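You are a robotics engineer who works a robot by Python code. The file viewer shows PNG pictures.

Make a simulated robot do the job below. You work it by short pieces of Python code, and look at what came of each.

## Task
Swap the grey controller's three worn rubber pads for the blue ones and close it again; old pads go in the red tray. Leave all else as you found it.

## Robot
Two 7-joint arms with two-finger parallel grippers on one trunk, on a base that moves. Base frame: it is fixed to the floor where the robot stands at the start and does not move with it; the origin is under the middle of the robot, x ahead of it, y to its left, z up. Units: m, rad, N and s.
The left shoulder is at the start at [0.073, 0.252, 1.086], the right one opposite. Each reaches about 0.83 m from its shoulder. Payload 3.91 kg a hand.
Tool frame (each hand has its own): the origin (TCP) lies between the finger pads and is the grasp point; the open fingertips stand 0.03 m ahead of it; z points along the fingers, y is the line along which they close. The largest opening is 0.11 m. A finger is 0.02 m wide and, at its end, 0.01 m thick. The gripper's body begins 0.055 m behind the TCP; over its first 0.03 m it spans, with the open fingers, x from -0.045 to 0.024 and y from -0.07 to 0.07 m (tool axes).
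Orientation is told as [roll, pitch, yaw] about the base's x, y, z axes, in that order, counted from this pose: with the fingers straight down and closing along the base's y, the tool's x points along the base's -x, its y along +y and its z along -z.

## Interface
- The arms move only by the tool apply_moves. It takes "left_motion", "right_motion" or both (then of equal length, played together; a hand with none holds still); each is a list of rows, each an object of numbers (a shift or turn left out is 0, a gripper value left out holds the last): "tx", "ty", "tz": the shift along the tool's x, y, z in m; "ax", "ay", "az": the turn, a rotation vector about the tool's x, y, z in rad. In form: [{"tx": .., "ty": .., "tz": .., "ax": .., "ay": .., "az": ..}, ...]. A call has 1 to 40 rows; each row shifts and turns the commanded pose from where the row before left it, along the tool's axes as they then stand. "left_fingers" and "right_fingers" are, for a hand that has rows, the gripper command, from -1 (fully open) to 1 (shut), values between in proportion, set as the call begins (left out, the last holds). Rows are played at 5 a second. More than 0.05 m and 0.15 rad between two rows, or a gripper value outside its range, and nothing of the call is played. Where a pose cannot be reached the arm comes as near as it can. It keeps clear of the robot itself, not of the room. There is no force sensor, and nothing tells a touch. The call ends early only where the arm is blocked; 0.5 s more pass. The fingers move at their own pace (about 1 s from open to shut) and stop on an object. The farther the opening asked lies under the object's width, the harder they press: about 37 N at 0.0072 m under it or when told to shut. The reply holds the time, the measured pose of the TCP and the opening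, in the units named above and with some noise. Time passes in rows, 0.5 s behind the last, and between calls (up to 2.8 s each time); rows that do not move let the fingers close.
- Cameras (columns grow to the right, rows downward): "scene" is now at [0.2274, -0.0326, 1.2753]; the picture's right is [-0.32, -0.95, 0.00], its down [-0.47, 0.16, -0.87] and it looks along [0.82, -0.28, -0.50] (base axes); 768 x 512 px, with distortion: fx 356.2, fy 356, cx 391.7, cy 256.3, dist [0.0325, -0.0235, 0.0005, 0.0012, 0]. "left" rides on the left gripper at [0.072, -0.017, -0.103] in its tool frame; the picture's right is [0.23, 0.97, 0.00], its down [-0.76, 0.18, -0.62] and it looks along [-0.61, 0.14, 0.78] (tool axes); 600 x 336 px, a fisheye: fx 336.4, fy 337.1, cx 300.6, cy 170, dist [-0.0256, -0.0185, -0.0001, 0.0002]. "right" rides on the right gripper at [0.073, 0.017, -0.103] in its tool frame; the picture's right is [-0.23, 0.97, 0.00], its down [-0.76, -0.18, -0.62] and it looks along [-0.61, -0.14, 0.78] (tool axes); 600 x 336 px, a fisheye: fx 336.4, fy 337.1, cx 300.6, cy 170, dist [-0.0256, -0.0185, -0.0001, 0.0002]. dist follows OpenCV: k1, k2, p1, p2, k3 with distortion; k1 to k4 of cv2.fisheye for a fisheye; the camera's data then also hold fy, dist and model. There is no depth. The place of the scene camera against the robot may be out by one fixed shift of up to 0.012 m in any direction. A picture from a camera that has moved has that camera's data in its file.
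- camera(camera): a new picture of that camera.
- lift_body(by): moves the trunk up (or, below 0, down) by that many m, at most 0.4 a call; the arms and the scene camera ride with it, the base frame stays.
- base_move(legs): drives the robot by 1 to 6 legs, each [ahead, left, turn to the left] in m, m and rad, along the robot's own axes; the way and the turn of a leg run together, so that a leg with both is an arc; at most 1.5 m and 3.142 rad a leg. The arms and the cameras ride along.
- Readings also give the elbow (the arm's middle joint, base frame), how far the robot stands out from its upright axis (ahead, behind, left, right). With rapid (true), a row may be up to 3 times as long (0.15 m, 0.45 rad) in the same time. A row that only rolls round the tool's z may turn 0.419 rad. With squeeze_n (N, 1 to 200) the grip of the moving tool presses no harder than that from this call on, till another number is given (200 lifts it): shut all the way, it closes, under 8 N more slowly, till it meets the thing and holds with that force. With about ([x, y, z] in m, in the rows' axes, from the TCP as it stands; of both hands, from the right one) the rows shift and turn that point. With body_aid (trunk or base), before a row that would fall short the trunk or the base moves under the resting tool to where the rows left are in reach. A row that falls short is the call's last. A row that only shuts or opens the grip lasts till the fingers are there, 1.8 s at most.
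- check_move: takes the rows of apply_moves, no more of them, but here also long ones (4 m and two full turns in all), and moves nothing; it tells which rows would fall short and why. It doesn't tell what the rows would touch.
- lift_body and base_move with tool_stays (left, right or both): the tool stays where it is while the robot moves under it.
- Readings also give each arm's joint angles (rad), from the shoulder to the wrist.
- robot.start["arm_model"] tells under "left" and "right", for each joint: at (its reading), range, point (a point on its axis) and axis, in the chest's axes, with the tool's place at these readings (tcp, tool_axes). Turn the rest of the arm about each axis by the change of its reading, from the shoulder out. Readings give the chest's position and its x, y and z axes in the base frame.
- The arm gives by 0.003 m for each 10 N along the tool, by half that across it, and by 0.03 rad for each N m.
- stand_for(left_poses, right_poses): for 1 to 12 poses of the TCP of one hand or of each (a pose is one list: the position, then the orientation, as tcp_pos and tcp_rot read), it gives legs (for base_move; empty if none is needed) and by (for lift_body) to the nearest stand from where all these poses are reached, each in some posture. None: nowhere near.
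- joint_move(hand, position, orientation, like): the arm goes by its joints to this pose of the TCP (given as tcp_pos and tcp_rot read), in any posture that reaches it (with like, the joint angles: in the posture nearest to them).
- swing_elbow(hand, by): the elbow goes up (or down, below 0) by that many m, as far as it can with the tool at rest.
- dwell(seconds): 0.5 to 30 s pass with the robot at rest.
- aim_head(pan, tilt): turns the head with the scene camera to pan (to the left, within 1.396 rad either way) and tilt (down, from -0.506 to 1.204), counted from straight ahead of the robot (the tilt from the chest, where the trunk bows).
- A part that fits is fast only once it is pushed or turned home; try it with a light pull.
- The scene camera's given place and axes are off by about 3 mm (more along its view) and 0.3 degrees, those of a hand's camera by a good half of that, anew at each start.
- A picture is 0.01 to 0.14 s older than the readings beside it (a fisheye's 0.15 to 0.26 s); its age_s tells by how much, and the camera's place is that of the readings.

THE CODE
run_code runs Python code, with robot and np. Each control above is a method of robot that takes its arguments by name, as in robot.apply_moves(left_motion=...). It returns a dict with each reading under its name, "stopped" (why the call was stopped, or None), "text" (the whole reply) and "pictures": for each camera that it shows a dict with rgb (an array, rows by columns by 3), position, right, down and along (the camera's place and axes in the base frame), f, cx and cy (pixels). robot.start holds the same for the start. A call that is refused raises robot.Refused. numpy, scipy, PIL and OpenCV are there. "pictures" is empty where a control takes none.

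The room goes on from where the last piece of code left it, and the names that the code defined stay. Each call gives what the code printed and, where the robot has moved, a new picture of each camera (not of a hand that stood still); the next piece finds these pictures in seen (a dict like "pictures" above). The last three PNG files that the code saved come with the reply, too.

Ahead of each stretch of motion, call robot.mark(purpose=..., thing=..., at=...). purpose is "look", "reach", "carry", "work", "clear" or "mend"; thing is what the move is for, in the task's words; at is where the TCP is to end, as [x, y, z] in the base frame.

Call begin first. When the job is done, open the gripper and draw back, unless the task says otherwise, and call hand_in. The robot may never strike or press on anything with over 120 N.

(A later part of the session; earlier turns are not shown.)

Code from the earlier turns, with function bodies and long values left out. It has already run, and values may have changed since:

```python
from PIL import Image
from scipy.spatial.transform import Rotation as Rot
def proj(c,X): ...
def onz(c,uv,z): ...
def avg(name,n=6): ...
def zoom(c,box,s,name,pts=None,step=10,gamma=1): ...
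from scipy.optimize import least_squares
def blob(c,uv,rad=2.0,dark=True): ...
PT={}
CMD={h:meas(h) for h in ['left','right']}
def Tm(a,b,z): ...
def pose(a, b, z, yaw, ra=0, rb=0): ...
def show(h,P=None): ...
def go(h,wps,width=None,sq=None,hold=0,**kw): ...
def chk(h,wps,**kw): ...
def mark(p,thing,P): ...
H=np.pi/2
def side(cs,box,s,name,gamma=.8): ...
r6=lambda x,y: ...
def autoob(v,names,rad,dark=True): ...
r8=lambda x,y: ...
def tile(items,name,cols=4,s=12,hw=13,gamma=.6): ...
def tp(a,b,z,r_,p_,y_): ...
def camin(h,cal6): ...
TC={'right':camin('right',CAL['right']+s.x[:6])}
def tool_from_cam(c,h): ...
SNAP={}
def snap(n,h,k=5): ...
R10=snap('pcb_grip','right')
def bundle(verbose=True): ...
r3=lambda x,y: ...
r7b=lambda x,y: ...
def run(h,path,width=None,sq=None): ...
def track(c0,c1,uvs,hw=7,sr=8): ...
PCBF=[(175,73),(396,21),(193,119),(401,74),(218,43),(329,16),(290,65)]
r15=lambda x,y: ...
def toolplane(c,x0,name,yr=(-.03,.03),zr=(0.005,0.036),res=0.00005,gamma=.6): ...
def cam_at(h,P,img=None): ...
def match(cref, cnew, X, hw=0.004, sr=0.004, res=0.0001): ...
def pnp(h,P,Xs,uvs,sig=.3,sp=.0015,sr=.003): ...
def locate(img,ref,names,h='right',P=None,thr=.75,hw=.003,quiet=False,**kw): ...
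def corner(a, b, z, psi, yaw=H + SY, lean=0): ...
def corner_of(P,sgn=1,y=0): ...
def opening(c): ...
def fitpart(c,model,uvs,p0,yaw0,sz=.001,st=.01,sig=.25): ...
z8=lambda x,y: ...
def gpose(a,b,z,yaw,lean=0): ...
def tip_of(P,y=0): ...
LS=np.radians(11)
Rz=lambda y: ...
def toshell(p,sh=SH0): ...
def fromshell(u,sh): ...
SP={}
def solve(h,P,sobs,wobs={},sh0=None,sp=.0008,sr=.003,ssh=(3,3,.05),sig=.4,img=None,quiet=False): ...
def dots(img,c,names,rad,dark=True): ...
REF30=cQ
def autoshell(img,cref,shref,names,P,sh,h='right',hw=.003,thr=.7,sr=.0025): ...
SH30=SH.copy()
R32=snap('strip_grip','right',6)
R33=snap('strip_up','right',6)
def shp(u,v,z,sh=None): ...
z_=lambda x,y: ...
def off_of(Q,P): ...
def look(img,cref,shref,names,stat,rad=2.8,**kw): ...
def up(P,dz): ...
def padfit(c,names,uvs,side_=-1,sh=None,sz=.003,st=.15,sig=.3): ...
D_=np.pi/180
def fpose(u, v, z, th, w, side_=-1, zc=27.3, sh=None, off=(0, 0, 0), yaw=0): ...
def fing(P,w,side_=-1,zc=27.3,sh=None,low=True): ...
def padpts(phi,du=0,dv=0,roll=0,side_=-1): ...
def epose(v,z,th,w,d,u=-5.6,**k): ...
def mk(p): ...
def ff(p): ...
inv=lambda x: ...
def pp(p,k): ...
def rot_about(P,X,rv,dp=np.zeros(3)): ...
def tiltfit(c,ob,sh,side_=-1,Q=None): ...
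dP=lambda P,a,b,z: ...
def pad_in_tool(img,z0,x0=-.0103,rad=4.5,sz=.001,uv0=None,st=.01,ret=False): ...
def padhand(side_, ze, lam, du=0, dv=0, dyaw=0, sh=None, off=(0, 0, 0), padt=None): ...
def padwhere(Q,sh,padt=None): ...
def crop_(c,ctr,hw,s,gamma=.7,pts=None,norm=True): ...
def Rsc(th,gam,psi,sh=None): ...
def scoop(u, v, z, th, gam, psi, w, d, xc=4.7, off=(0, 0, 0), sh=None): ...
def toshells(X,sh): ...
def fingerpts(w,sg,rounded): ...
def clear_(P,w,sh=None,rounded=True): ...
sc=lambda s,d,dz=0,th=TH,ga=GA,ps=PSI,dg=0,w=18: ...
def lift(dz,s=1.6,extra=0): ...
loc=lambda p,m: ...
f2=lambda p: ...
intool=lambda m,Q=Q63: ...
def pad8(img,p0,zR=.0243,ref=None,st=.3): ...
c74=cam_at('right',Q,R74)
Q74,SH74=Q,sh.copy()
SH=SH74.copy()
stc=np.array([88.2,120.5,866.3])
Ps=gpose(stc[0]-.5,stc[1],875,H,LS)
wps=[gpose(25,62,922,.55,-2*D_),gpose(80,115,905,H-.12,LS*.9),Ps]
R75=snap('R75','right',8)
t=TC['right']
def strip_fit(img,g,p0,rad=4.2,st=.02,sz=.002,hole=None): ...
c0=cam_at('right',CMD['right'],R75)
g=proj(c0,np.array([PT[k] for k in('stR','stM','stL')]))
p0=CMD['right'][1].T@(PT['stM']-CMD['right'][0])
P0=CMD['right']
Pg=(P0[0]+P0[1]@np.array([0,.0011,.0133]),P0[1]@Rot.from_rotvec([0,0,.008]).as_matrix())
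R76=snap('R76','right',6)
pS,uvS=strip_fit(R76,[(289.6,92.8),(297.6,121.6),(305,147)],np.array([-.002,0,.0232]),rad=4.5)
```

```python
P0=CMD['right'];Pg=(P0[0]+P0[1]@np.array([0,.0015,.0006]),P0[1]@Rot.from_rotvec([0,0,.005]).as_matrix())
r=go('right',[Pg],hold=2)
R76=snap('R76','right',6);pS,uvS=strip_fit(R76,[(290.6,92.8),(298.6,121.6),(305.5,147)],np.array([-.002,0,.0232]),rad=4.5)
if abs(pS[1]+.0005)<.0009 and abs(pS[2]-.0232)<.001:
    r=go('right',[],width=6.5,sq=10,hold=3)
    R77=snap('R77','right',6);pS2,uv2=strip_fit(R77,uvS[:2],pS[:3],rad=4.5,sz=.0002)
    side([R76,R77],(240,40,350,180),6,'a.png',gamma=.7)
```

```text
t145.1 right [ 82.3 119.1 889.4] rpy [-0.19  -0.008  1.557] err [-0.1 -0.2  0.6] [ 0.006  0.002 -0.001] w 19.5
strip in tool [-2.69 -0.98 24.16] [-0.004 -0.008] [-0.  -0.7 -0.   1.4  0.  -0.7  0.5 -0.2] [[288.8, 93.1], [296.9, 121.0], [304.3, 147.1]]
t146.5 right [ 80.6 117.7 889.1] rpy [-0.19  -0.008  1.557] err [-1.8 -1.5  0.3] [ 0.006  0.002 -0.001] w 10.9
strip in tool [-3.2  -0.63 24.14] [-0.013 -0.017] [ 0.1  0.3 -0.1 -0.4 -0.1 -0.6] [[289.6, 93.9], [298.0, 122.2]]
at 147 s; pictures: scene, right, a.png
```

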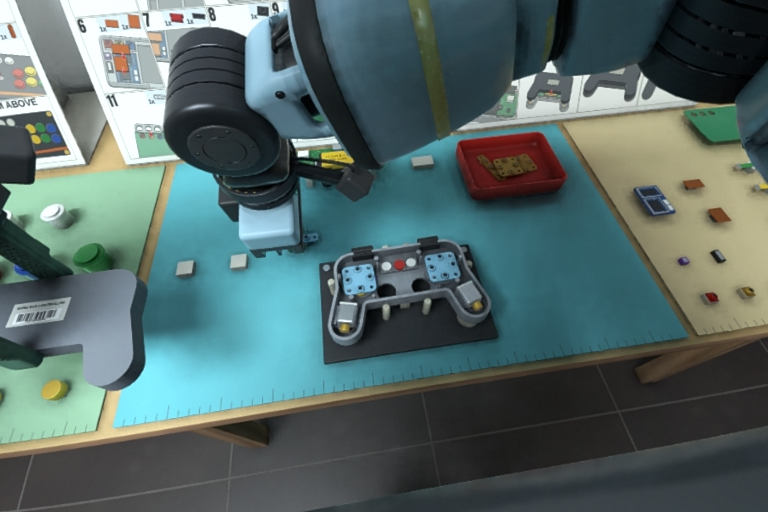

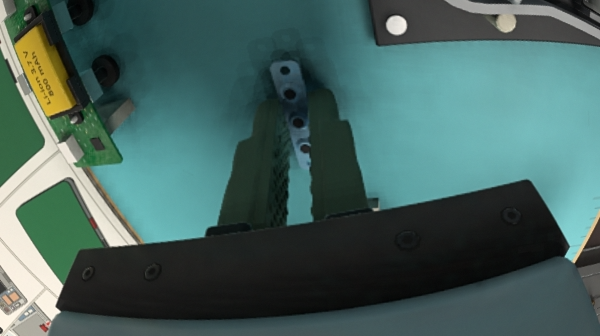

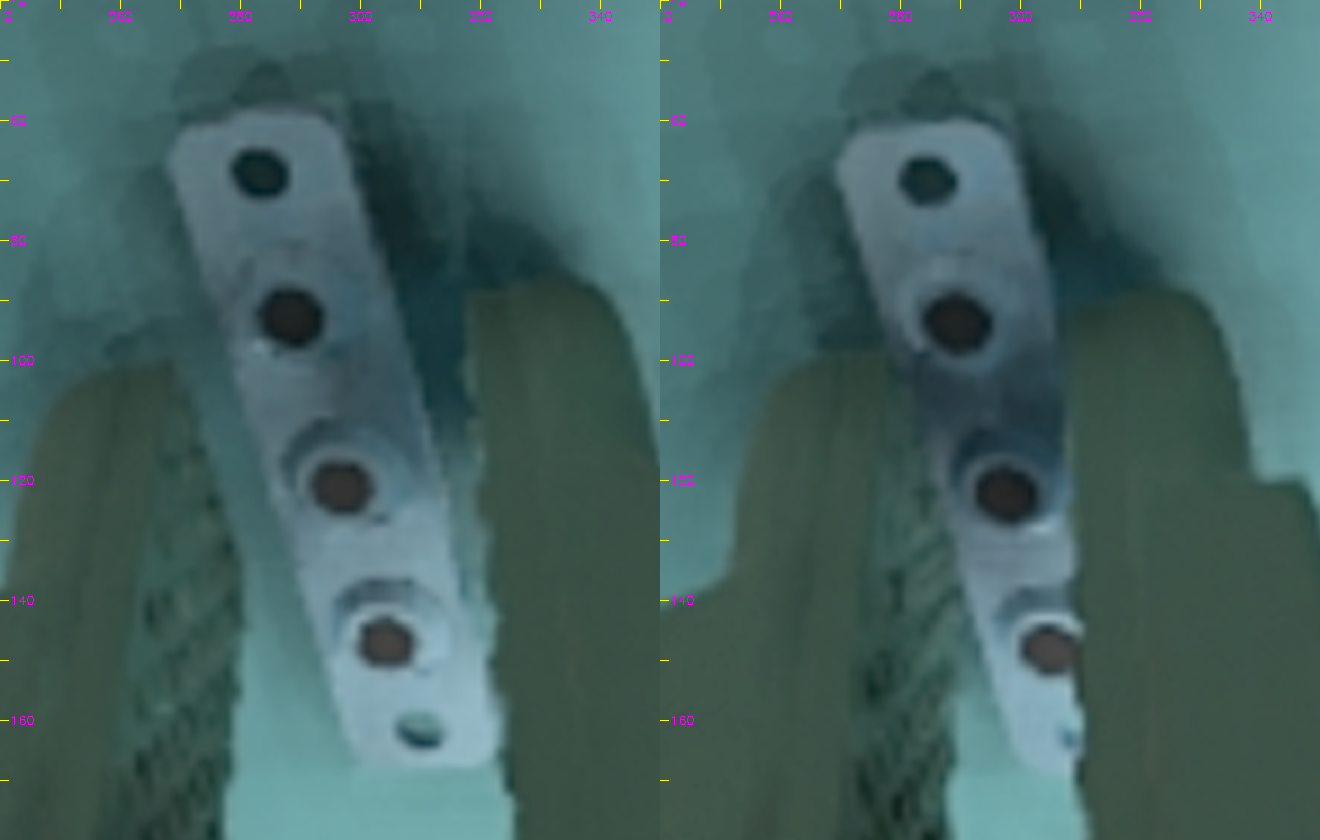

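```python
Q76,_=solve('right',CMD['right'],{},{**dict(zip(('stR','stM','stL'),uvS)),'screw':blob(R76,(396,26),7,False)},sp=.0012,sr=.003)
print('z by world fit',Q76[1].T@(PT['stM']-Q76[0])*1000)
STT=(np.array([-.0029,-.0006,.0236]),np.array([0,-.003,-.009]))
def strip_R(): 
    return Rot.from_rotvec(STT[1]).as_matrix()@Rot.from_rotvec([-LS,0,0]).as_matrix()
def striphand(zb,du=0,dv=0,dyaw=0,off=(0,0,0),sh=None):
    sh=SH if sh is None else sh
    R=gpose(0,0,0,H+sh[2]+dyaw)[1]@strip_R().T
    return Tm(*(shp(12+du,dv,zb+3.6,sh)-np.array(off)))-R@STT[0],R
def stripwhere(Q,sh):
    Rp=Q[1]@strip_R();C=Q[0]+Q[1]@STT[0]
    o={k:toshell(C+Rp@(np.array(m)/1000),sh).round(2) for k,m in dict(hR=(23.95,0,3.6),hL=(-23.95,0,3.6)).items()};print(o);return o
Ph=striphand(900.5,off=(0,0,-.8));print(show('right',Ph),show('right',CMD['right']));stripwhere(Ph,SH)
mark('carry','blue strip pad',striphand(887.5))
r=go('right',[dP(CMD['right'],-3,-4,48),up(Ph,9),Ph],v=.022,hold=3,blend=.018)
R78=snap('R78','right',10);print(track(R77,R78,[tuple(x) for x in uv2],hw=5,sr=5).round(2))
SP.update(oLF=(12.3,46.1,891.1),oLN=(-11.7,46.1,891.1),oLL=(.3,58.1,891.1),oLR=(.3,34.1,891.1))
N4=['supRR','supRL','fpinR','fpinL','supFL','supFR','oRF','oRN','oRL','oRR','oLN','oLL','oLR']
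P=CMD['right'];so=autoshell(R78,c74,SH74,N4,P,SH,thr=.6);Q,sh=solve('right',P,so,{},sp=.001);c78=cam_at('right',Q,R78);Q78,SH78=Q,sh.copy();stripwhere(Q,sh)
zoom(R78,(200,0,420,200),5,'a.png',gamma=.7,pts=proj(c78,np.array([fromshell(SP[k],sh) for k in N4+['postR','postL']])))
```

```text
hand right [ 83.2 118.8 888.1] rpy [-0.193 -0.003  1.561] off [ 0.89 -0.49 -0.71] [ 0.0008 -0.0008  0.0034] shell [5.293 1.14  0.016] 
   stR 0.5 stM 0.3 stL 0.5 screw 4.2
z by world fit [-1.7638 -0.7409 22.4815]
right [ 12.2  -1.6 928. ] rpy [-0.192  0.001  1.577] right [ 82.4 119.3 888.8] rpy [-0.192 -0.002  1.558]
{'hR': array([ 12.  , -23.95, 901.3 ]), 'hL': array([ 12.  ,  23.95, 901.3 ])}
t149.2 right [  9.8  -3.2 926.4] rpy [-0.187  0.     1.576] err [-2.4 -1.6 -1.6] [ 0.001  0.005 -0.001] w 10.9
[[ 0.24 -0.26  0.97]
 [-0.06  0.11  0.98]]
hand right [ 12.1  -1.8 927.5] rpy [-0.193  0.003  1.577] off [-0.07 -0.19 -0.43] [-0.0018 -0.0007  0.    ] shell [5.912 2.809 0.018] 
   fpinR 1.9 fpinL 1.8 supFL 0.4 oRF 0.1 oRN 0.6 oRL 0.4
{'hR': array([ 11.24, -25.87, 900.91]), 'hL': array([ 11.35,  22.03, 900.82])}
at 149 s; pictures: scene, right, a.png
```

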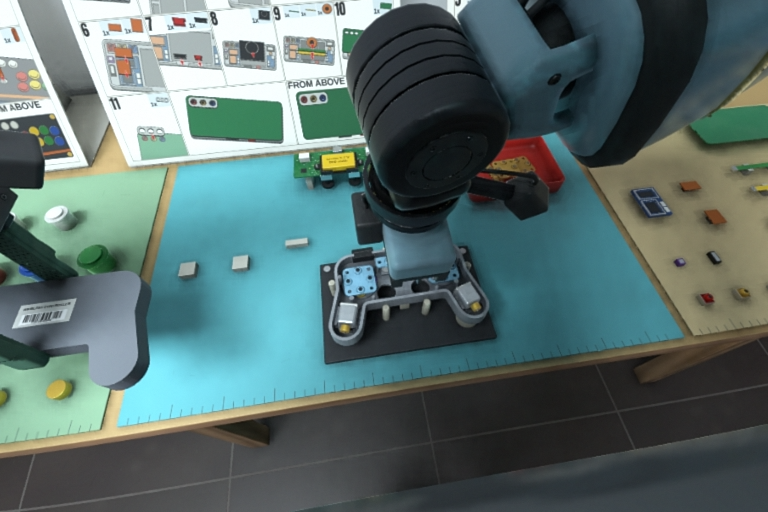

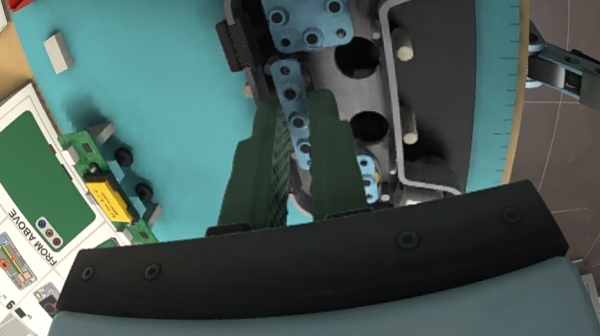

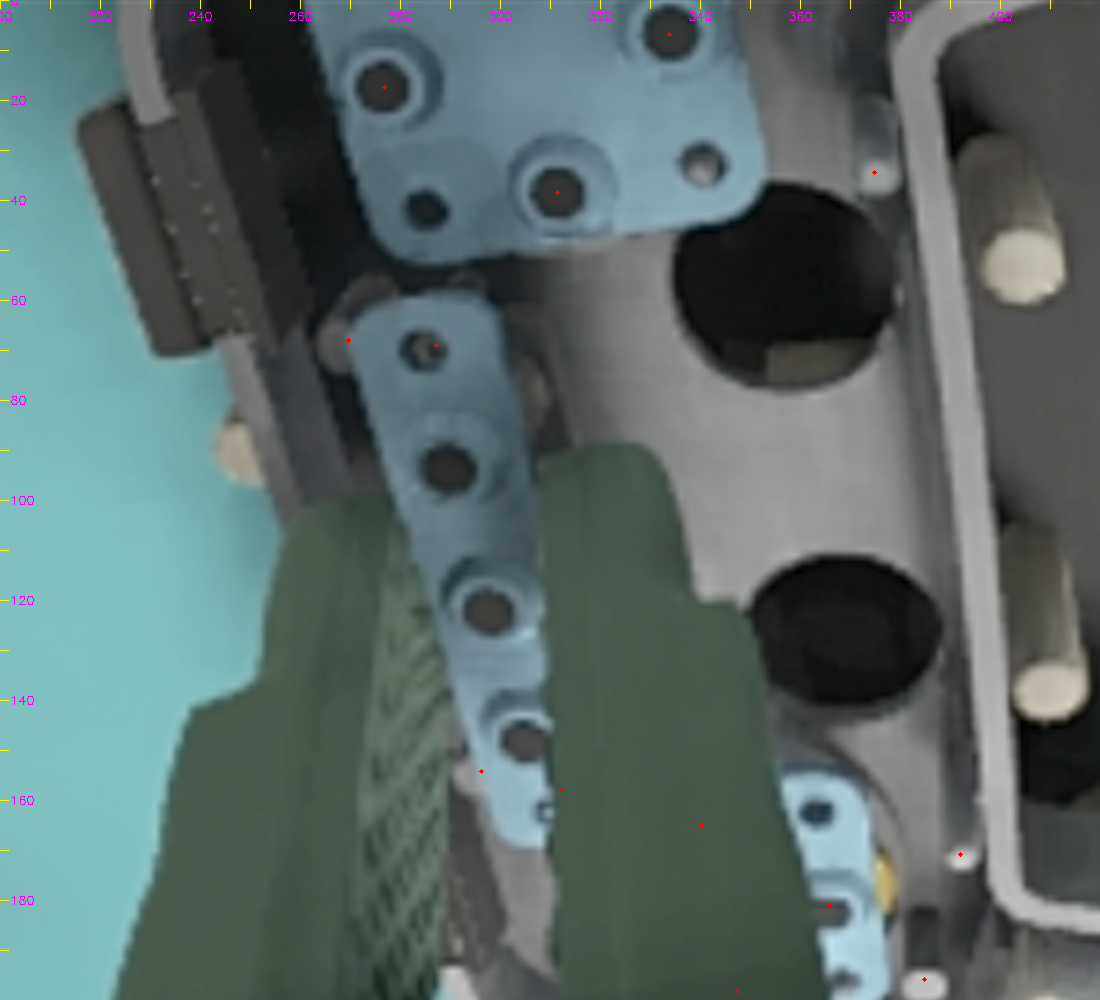

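```python
R78=avg('right',20)
P32=SNAP['strip_grip']['cmd'];P33=SNAP['strip_up']['cmd'];sh_=np.array([4.4,-.3,.022])
N5=['supRR','fpinR','fpinL','supFL','pRNL','supRL']
SP['pRNLm']=(-12,-33.9,890.6)
so32=autoshell(R32,REF30,SH30,['supRR','fpinR','fpinL','supFL','supRL'],P32,sh_,thr=.6)
Q32,SH32=solve('right',P32,so32,{},sh0=sh_,sp=.001);c32=cam_at('right',Q32,R32)
print('old strip dots',[toshell(onz(c32,u,.8911),SH32).round(2) for u in [(289.6,92.8),(297.6,121.6),(305,147)]],'tip',toshell(onz(c32,(280.8,75.8),.8967),SH32).round(2))
# extra rigid points: stick hole rims, wall corners, bumper corners
SP.update(shR=(-15.6,-8.8,880),shR2=(-6.2,-18.3,880),shL=(-15.6,8.8,880),wcR=(-30.5,-37,894.7),wcL=(-30.5,37,894.7),bR=(31,-25.5,893.6),bR2=(31,-50,893.6))
N6=['fpinR','fpinL','supFL','pRNLm','shR','shL','wcR','wcL','bR','bR2']
ref={k:proj(c32,fromshell(SP[k],SH32)) for k in N6}
P=CMD['right'];so=autoshell(R78,c32,SH32,N6,P,SH78,thr=.6);Q,sh=solve('right',P,so,{},sp=.001,sh0=SH78);c78=cam_at('right',Q,R78);stripwhere(Q,sh)
pp_=proj(c78,np.array([fromshell((12,-23.95,z),sh) for z in (885,890,895,896.7)]))
p32=proj(c32,np.array([fromshell((12,-23.95,z),SH32) for z in (890,895,896.7)]))
Image.fromarray(np.hstack([crop_(R78,(286,66),14,20,pts=pp_),crop_(R78,(286,66),14,20),crop_(R32,(284,70),14,20,pts=p32)])).save('a.png')
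```

```text
hand right [ 10.3  -0.9 914.5] rpy [-0.191  0.     1.593] off [ 0.13 -0.13 -1.08] [-0.0001  0.0006  0.    ] shell [3.205 0.891 0.014] 
   supRR 0.5 fpinR 0.2 fpinL 0.4 supRL 1.4
old strip dots [array([ 12.43, -13.25, 891.1 ]), array([ 12.32,   0.97, 891.1 ]), array([ 12.03,  14.73, 891.1 ])] tip [ 12.15 -23.7  896.7 ]
hand right [ 12.3  -1.6 926.7] rpy [-0.191 -0.002  1.577] off [ 0.04  0.02 -1.27] [ 0.003   0.0007 -0.    ] shell [5.564 2.656 0.018] 
   fpinR 0.4 fpinL 0.5 pRNLm 0.8 shR 0.2 shL 0.2 wcR 0.7 wcL 0.7 bR 0.6 bR2 0.4
{'hR': array([ 11.67, -25.39, 899.96]), 'hL': array([ 11.77,  22.51, 900.11])}
at 149 s; pictures: a.png
```

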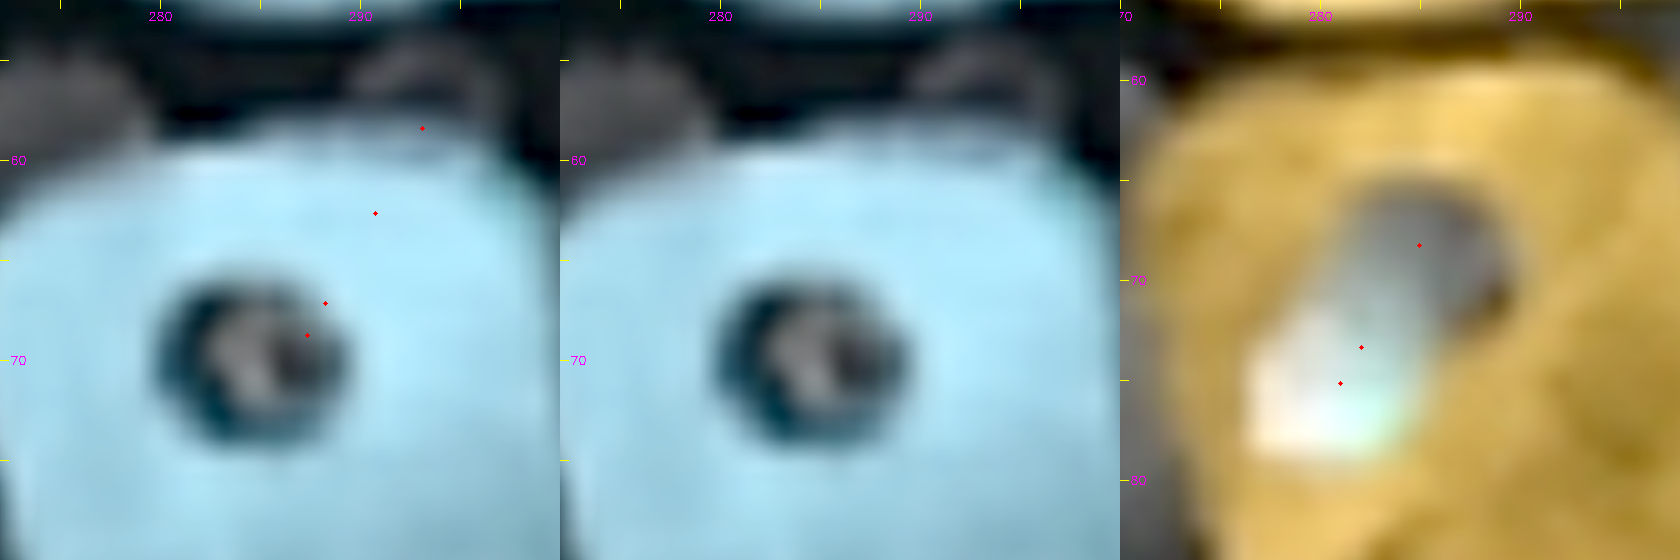

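```python
SH=sh.copy();Q78=Q;SH78=sh.copy()
P2=dP(CMD['right'],.55,1.55,-2.7)
r=go('right',[P2],hold=3,nmin=2)
R79=snap('R79','right',14)
N7=N6+['oRF','oRN','oRL']
P=CMD['right'];so=autoshell(R79,c78,SH78,N7,P,SH78,thr=.6);Q,sh=solve('right',P,so,{},sp=.001,sh0=SH78);c79=cam_at('right',Q,R79);stripwhere(Q,sh);Q79,SH79=Q,sh.copy()
pp_=proj(c79,np.array([fromshell((12,-23.95,z),sh) for z in (885,890,895,896.7)]))
pl_=proj(c79,np.array([fromshell((12,23.95,z),sh) for z in (885,890,895,896.7)]))
Image.fromarray(np.hstack([crop_(R79,(286,66),14,20,pts=pp_),crop_(R79,(286,66),14,20),crop_(R79,(305,160),14,20,pts=pl_)])).save('a.png')
```

```text
t150.3 right [ 10.8  -0.9 923.9] rpy [-0.187  0.     1.576] err [-2.  -0.9 -1.4] [ 0.001  0.005 -0.001] w 10.9
hand right [ 12.8   0.1 924. ] rpy [-0.193 -0.     1.577] off [ 0.04  0.11 -1.3 ] [ 0.0015 -0.0006 -0.    ] shell [5.165 1.696 0.017] 
   fpinR 0.1 fpinL 0.2 supFL 0.2 pRNLm 0.1 shR 0.2 shL 0.3 wcR 1.0 wcL 0.7 bR 0.1 bR2 0.2 oRF 0.1 oRL 0.1
{'hR': array([ 12.73, -22.84, 897.27]), 'hL': array([ 12.79,  25.06, 897.35])}
at 150 s; pictures: scene, a.png
```

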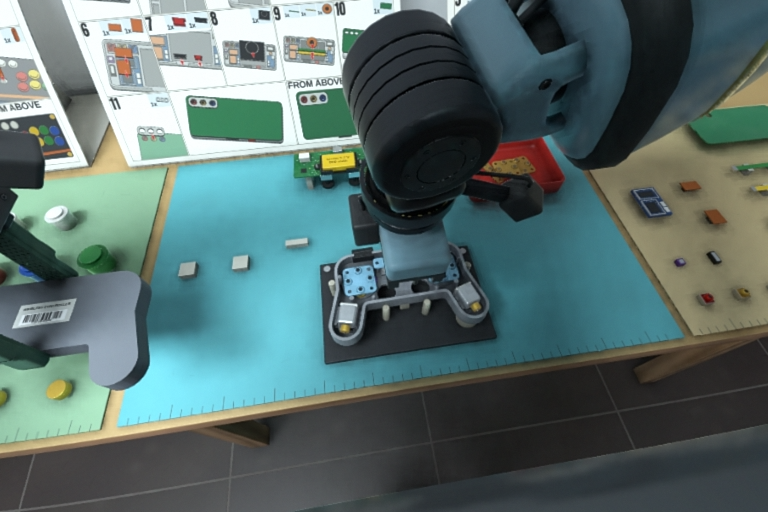

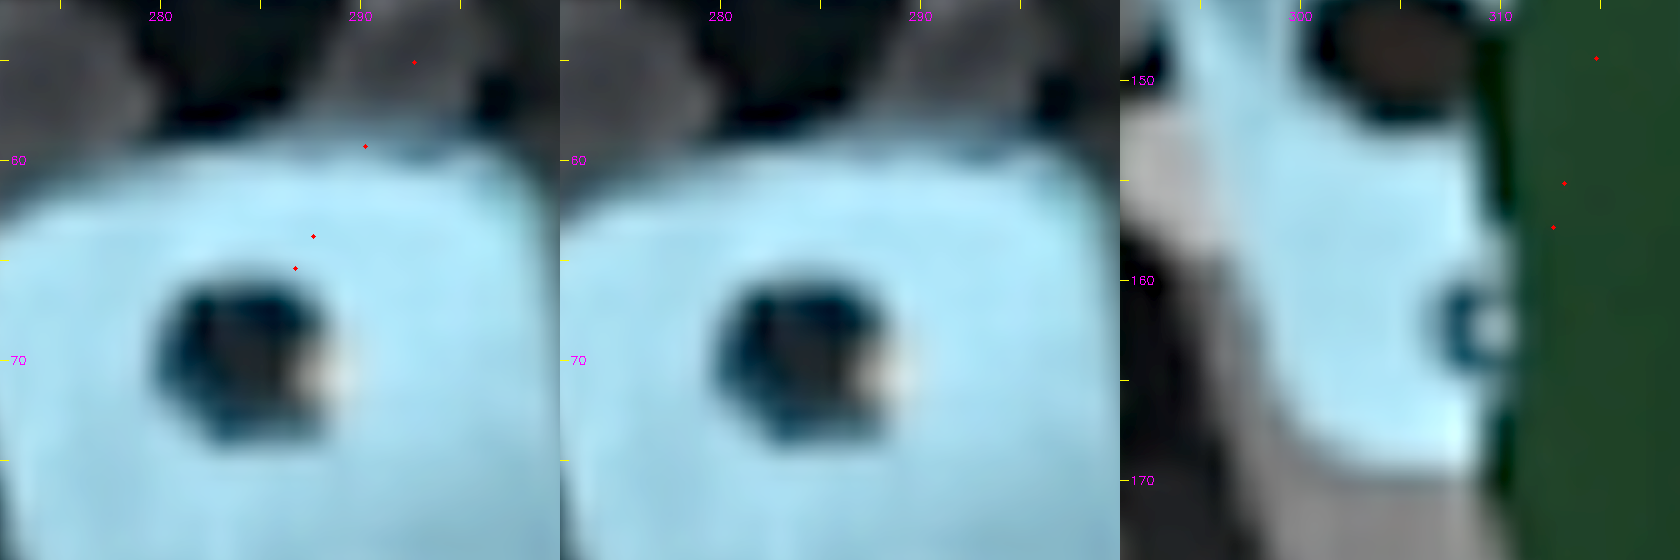

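```python
SH=SH79.copy()
def stlook(ref,shref):
    img=avg('right',14);P=CMD['right'];so=autoshell(img,ref,shref,N7,P,SH,thr=.6);Q,sh=solve('right',P,so,{},sp=.001);c=cam_at('right',Q,img);o=stripwhere(Q,sh)
    print('slip',track(R78,img,[tuple(x) for x in uv2],hw=5,sr=5).round(2).tolist())
    pp_=proj(c,np.array([fromshell((12,-23.95,z),sh) for z in (885,890,895,896.7)]))
    pl_=proj(c,np.array([fromshell((12,23.95,z),sh) for z in (885,890,895,896.7)]))
    Image.fromarray(np.hstack([crop_(img,(286,68),14,20,pts=pp_),crop_(img,(286,68),14,20),crop_(img,(305,160),14,20,pts=pl_)])).save('a.png')
    return c,Q,sh,o
r=go('right',[dP(CMD['right'],-.45,-.75,-.3)],hold=2)
c80,Q80,SH80,o=stlook(c79,SH79)
```

```text
t151.0 right [ 11.   -1.3 924.1] rpy [-0.187  0.     1.576] err [-1.3 -0.5 -0.9] [ 0.001  0.005 -0.001] w 10.9
hand right [ 12.4  -0.8 924.1] rpy [-0.191  0.001  1.577] off [ 0.04 -0.02 -0.89] [ 0.0004  0.0007 -0.    ] shell [4.828 1.898 0.018] 
   fpinR 0.3 fpinL 0.1 supFL 0.0 pRNLm 0.1 shR 0.2 shL 0.1 wcR 0.1 wcL 0.1 bR 0.1 bR2 0.1 oRF 0.2 oRL 0.1
{'hR': array([ 12.54, -23.95, 897.4 ]), 'hL': array([ 12.62,  23.95, 897.42])}
slip [[0.02, -0.02, 1.0], [-0.01, -0.0, 1.0]]
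at 151 s; pictures: scene, a.png
```

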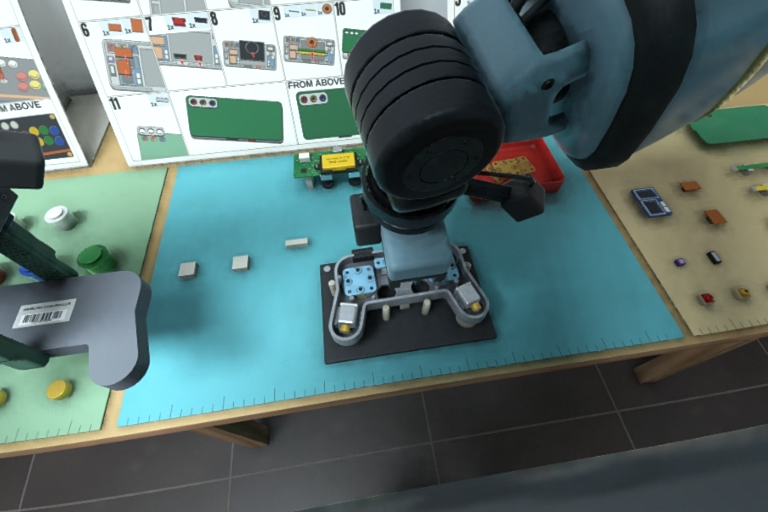

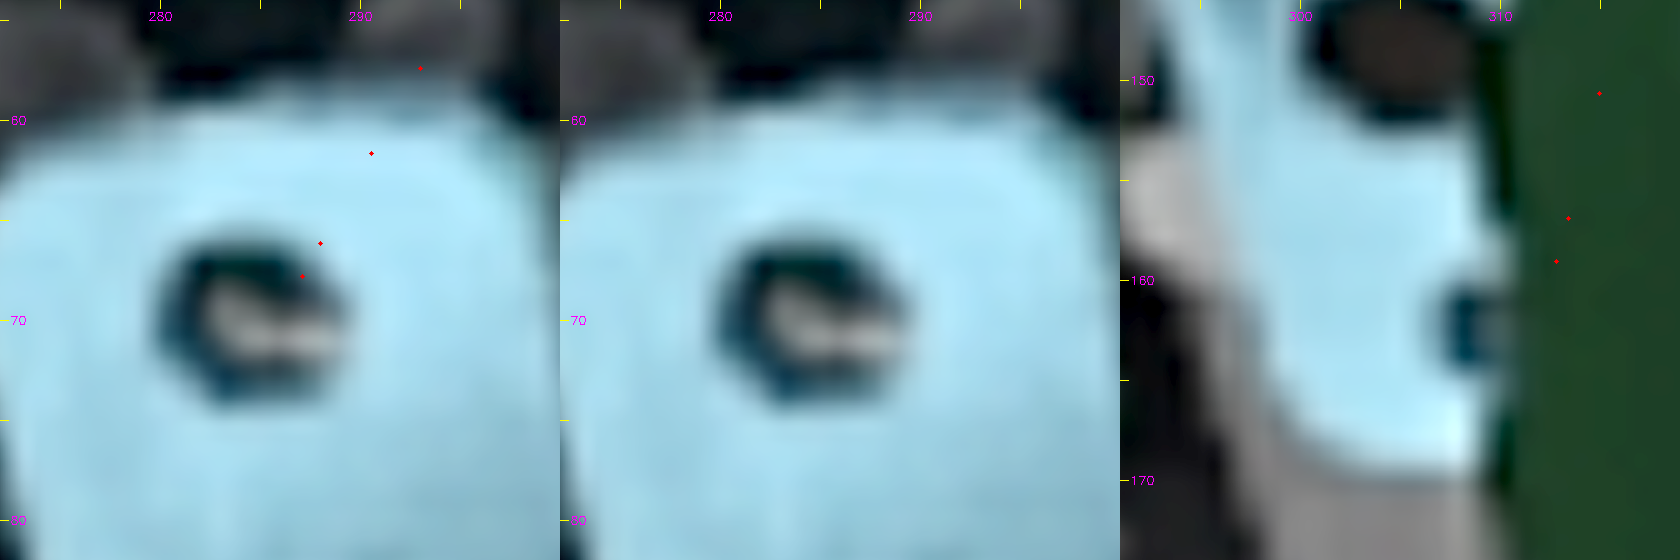

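```python
SH=SH80.copy();P0=CMD['right']
path=[dP(P0,-.35,0,-.2),dP(P0,-.35,0,-1.2),dP(P0,-.35,0,-2.4),dP(P0,-.35,0,-3.6)]
r=run('right',path+[path[-1]]*2)
c81,Q81,SH81,o=stlook(c80,SH80)
```

```text
t152.3 right [ 10.9  -1.3 920.2] rpy [-0.187  0.     1.576] err [-1.1 -0.6 -1.2] [ 0.001  0.005 -0.001] w 10.9
hand right [ 12.   -0.7 920.2] rpy [-0.192  0.002  1.577] off [ 0.03  0.03 -1.13] [-0.0004 -0.0003  0.    ] shell [4.595 1.595 0.015] 
   fpinR 0.1 fpinL 0.1 supFL 0.1 pRNLm 0.3 shR 0.8 shL 0.1 wcR 0.4 wcL 0.2 bR 0.1 bR2 0.1 oRF 0.2 oRN 0.9 oRL 0.3
{'hR': array([ 12.51, -23.58, 893.58]), 'hL': array([ 12.47,  24.32, 893.56])}
slip [[0.05, -0.03, 1.0], [-0.0, 0.0, 1.0]]
at 152 s; pictures: scene, right, a.png
```

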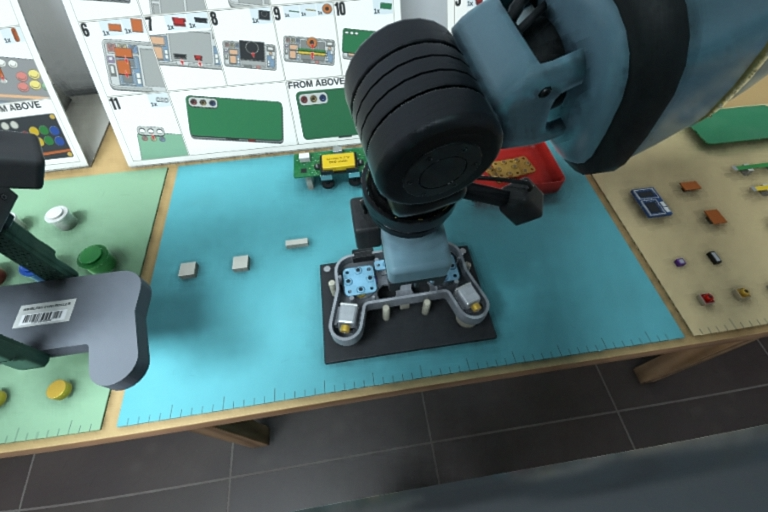

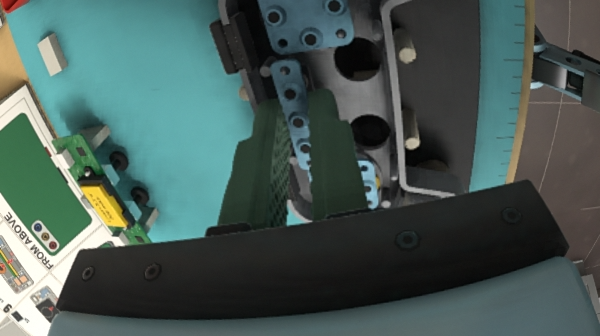

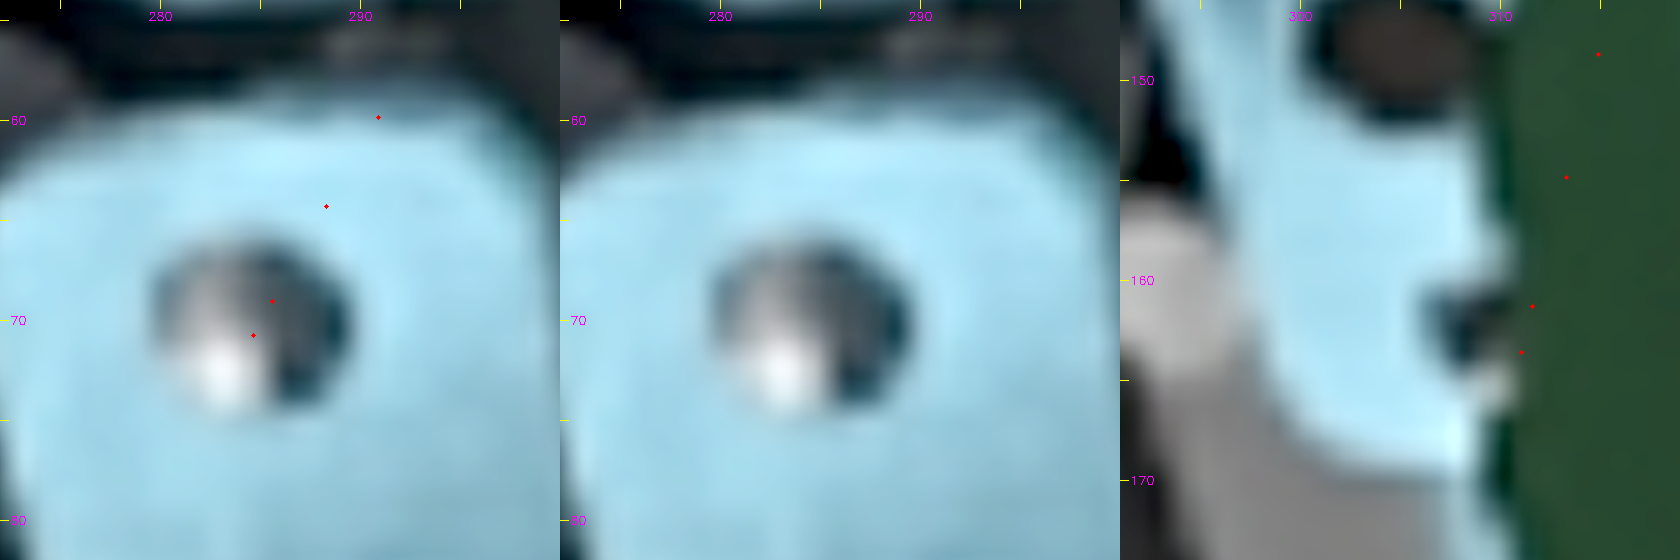

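```python
SH=SH81.copy();P0=CMD['right']
path=[dP(P0,-.1,-.1,-1.5),dP(P0,-.2,-.2,-3.5),dP(P0,-.2,-.2,-5),dP(P0,-.2,-.2,-5.7)]
r=run('right',path+[path[-1]]*2)
c82,Q82,SH82,o=stlook(c81,SH81)
if o['hR'][2]<888.6 and o['hL'][2]<888.6:
    SH=SH82.copy();P0=CMD['right'];Pu=dP(P0,-2.5,0,20)
    mark('clear','blue strip pad',Pu)
    r=run('right',[P0,P0,dP(P0,-.6,0,4),dP(P0,-1.5,0,12),Pu,Pu,Pu],width=14.6)
    R83=snap('R83','right',8)
    P=CMD['right'];so=autoshell(R83,c78,SH78,N7,P,SH,thr=.6);Q,sh=solve('right',P,so,{},sp=.001);c83=cam_at('right',Q,R83);Q83,SH83=Q,sh.copy()
    g=proj(c83,np.array([fromshell((12,v,891.1),sh) for v in (-13.95,0,13.95)]))
    print([toshell(onz(c83,blob(R83,blob(R83,u,5,True),4,True),.8911),sh).round(2) for u in g])
    zoom(R83,(240,0,380,170),6,'b.png',gamma=.7,pts=proj(c83,np.array([fromshell(SP[k],sh) for k in ('postR','postL')])))
```

```text
t153.6 right [ 11.2  -1.3 915.5] rpy [-0.187  0.001  1.576] err [-0.6 -0.3 -0.2] [ 0.     0.005 -0.001] w 10.9
hand right [ 11.8  -0.9 916.1] rpy [-0.192  0.002  1.577] off [0.05 0.05 0.48] [-0.0004  0.0005  0.    ] shell [4.168 1.151 0.014] 
   fpinR 0.4 fpinL 0.2 supFL 1.7 pRNLm 0.1 shR 0.6 shL 1.4 wcR 0.9 wcL 0.8 bR 0.4 bR2 0.3 oRF 0.2 oRN 1.0 oRL 0.1
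{'hR': array([ 12.77, -23.31, 889.48]), 'hL': array([ 12.66,  24.59, 889.46])}
slip [[0.02, -0.05, 1.0], [0.04, 0.0, 1.0]]
at 154 s; pictures: scene, right, a.png
```

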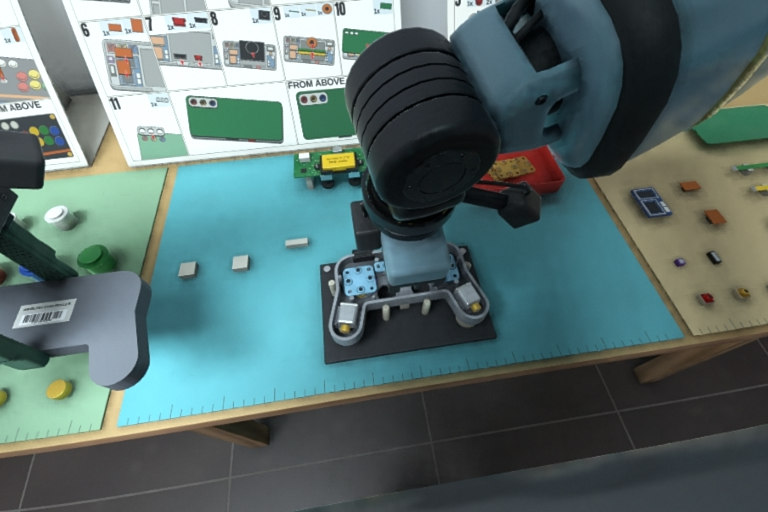

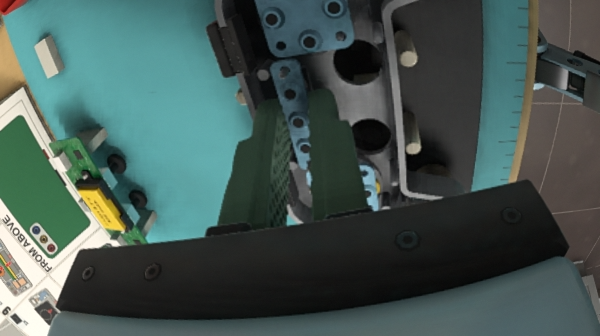

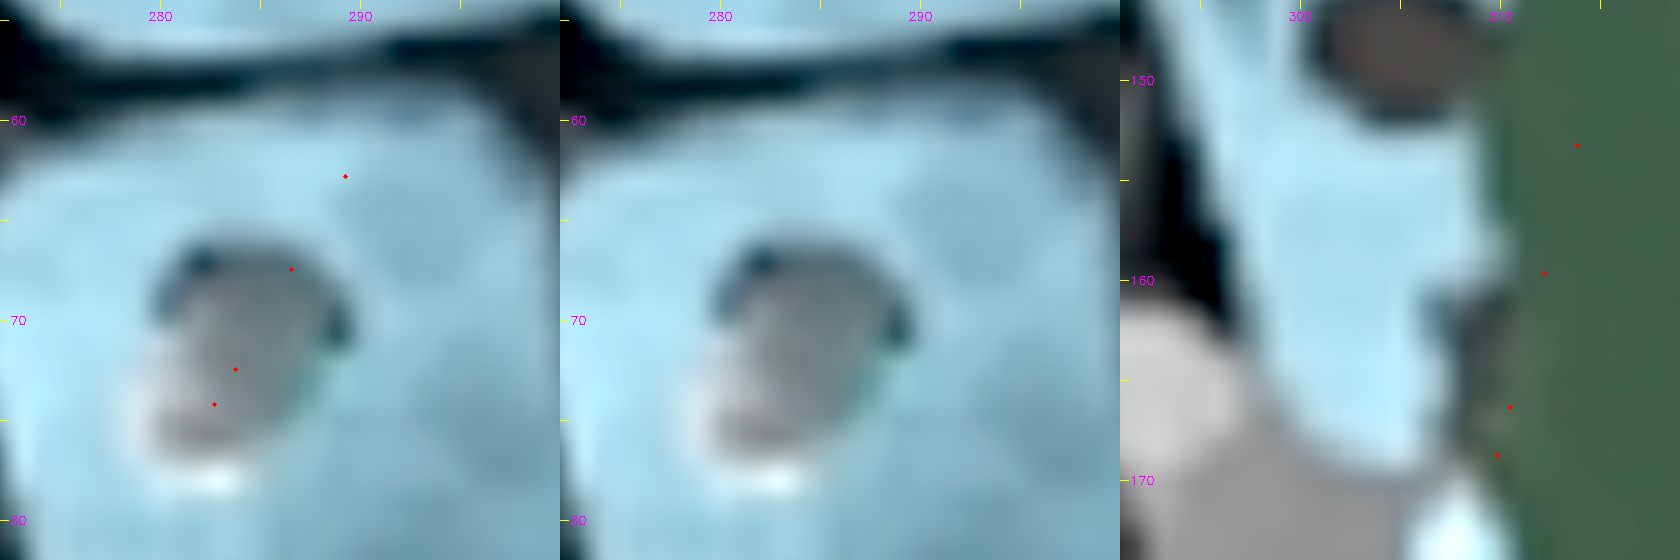

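```python
R84=avg('right',14);cS=avg('scene',14)
side([R32,R84],(240,40,380,200),5,'a.png',gamma=.6)
zoom(cS,(340,235,440,305),10,'b.png',gamma=.8)
c84,Q84,SH84,o=stlook(c32,SH32)
side([R32,R84],(240,40,380,200),5,'a.png',gamma=.6)
```

```text
hand right [ 11.8  -0.9 915.8] rpy [-0.191  0.     1.577] off [0.04 0.05 0.17] [0.0008 0.0007 0.    ] shell [4.194 1.11  0.013] 
   fpinR 0.3 fpinL 0.5 supFL 5.2 pRNLm 0.6 shR 0.9 shL 1.4 wcR 0.4 wcL 0.3 bR 0.2 bR2 0.0
{'hR': array([ 12.76, -23.21, 889.15]), 'hL': array([ 12.6 ,  24.69, 889.19])}
slip [[0.02, -0.05, 1.0], [0.04, -0.0, 1.0]]
at 154 s; pictures: b.png, a.png
```

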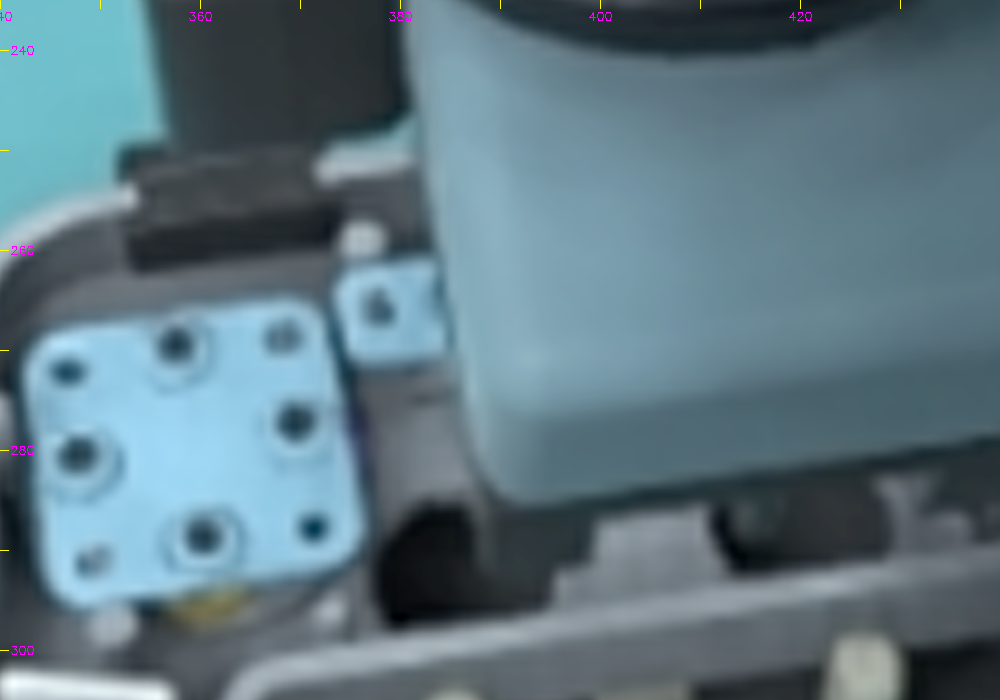

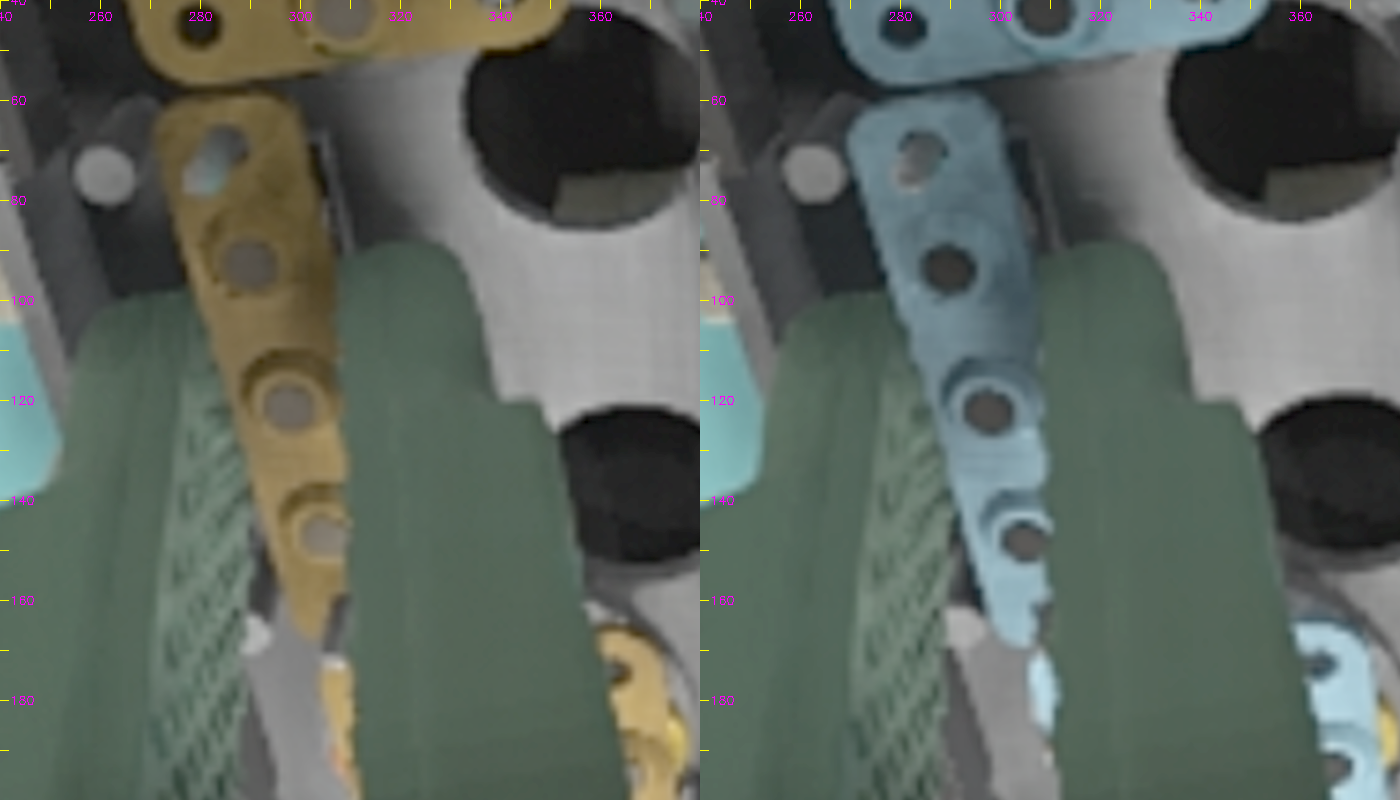

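```python
SH=SH84.copy();P0=CMD['right'];Pu=dP(P0,-3.5,-.3,20)
mark('clear','blue strip pad',Pu)
r=run('right',[dP(P0,-.7,-.3,.3),dP(P0,-.8,-.3,1),dP(P0,-1.3,-.3,4),dP(P0,-2.4,-.3,12),Pu,Pu,Pu,Pu],width=14.4)
R83=snap('R83','right',8)
P=CMD['right'];so=autoshell(R83,c78,SH78,N7,P,SH,thr=.6);Q,sh=solve('right',P,so,{},sp=.001);c83=cam_at('right',Q,R83);Q83,SH83=Q,sh.copy()
g=proj(c83,np.array([fromshell((12,v,891.1),sh) for v in (-13.95,0,13.95)]))
print([toshell(onz(c83,blob(R83,blob(R83,u,5,True),4,True),.8911),sh).round(2) for u in g])
zoom(R83,(240,0,380,170),6,'b.png',gamma=.7,pts=proj(c83,np.array([fromshell(SP[k],sh) for k in ('postR','postL')])))
```

```text
t155.5 right [  8.1  -1.3 934.5] rpy [-0.187  0.001  1.576] err [-0.2 -0.1 -1.2] [ 0.     0.005 -0.001] w 14.0
hand right [  8.2  -1.3 935.1] rpy [-0.191 -0.001  1.577] off [-0.04  0.02 -0.57] [ 0.0024  0.0005 -0.    ] shell [4.56  0.957 0.013] 
   fpinR 0.4 fpinL 0.1 supFL 0.1 pRNLm 0.2 shR 0.2 shL 1.1 wcR 2.3 wcL 0.4 bR 0.3 bR2 0.2 oRF 0.2 oRL 0.1
[array([ 12.71, -13.32, 891.1 ]), array([ 12.62,   0.9 , 891.1 ]), array([ 12.49,  14.91, 891.1 ])]
at 156 s; pictures: scene, right, b.png
```

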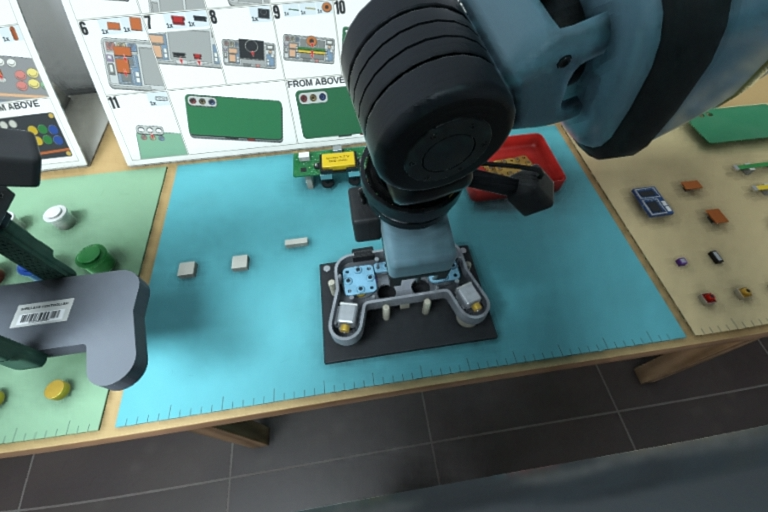

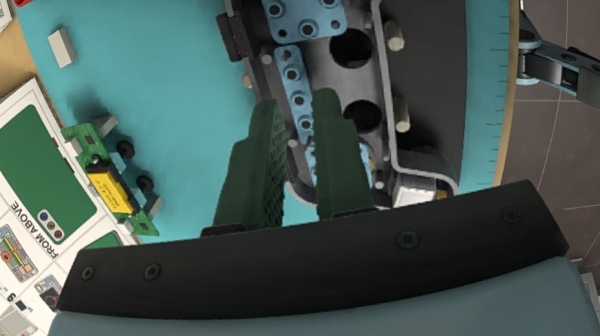

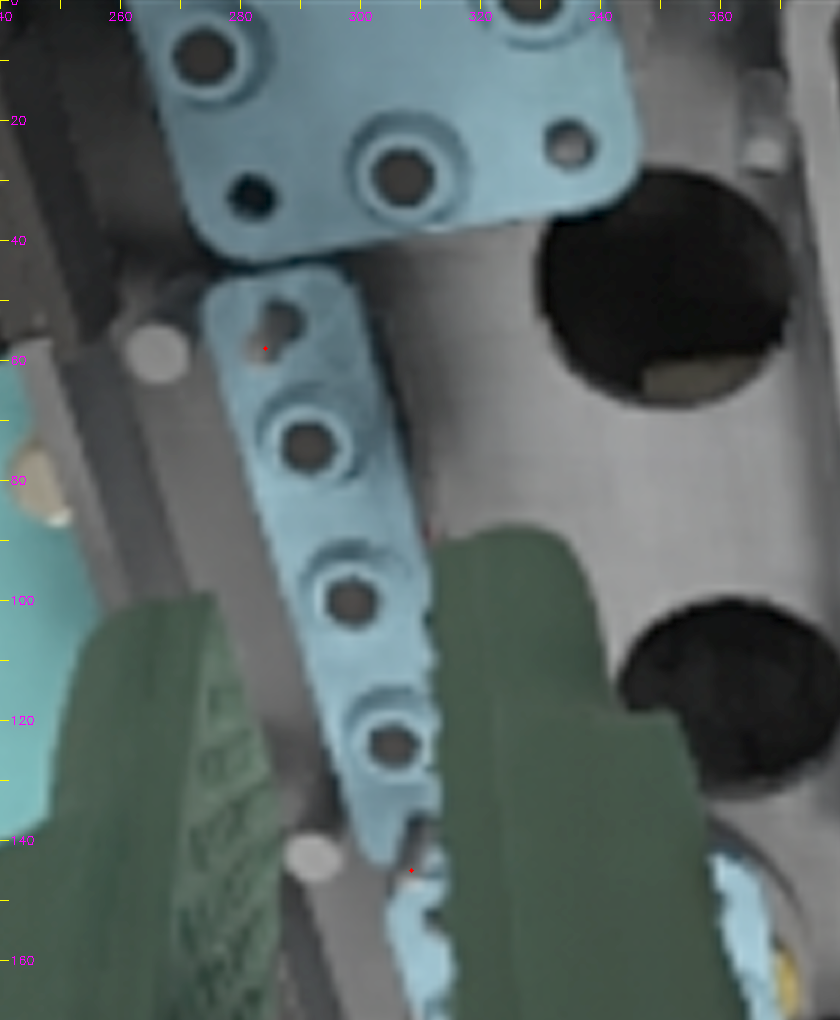

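```python
SH=SH83.copy()
print(PCBF)
Pr=pose(218,54.3,916.8,-0.03)
mark('reach','circuit board',Pr)
wps=[pose(45,12,962,1.15,0,0),pose(205,52,958,.05),up(Pr,14)]
chk('right',wps)
r=go('right',wps,width=21,sq=37,hold=3,w=.14)
R85=snap('R85','right',8);cS=avg('scene',16);S85=cS
zoom(cS,(320,230,500,350),7,'b.png',gamma=.9)
side([R10,R85],(60,0,560,220),3,'a.png',gamma=.8)
```

```text
[(175, 73), (396, 21), (193, 119), (401, 74), (218, 43), (329, 16), (290, 65)]
every row is in reach
t159.0 right [215.7  53.9 928.9] rpy [ 0.003 -0.001 -0.029] err [-2.3 -0.4 -1.9] [ 0.003 -0.001  0.001] w 21.0
at 159 s; pictures: scene, right, b.png, a.png
```

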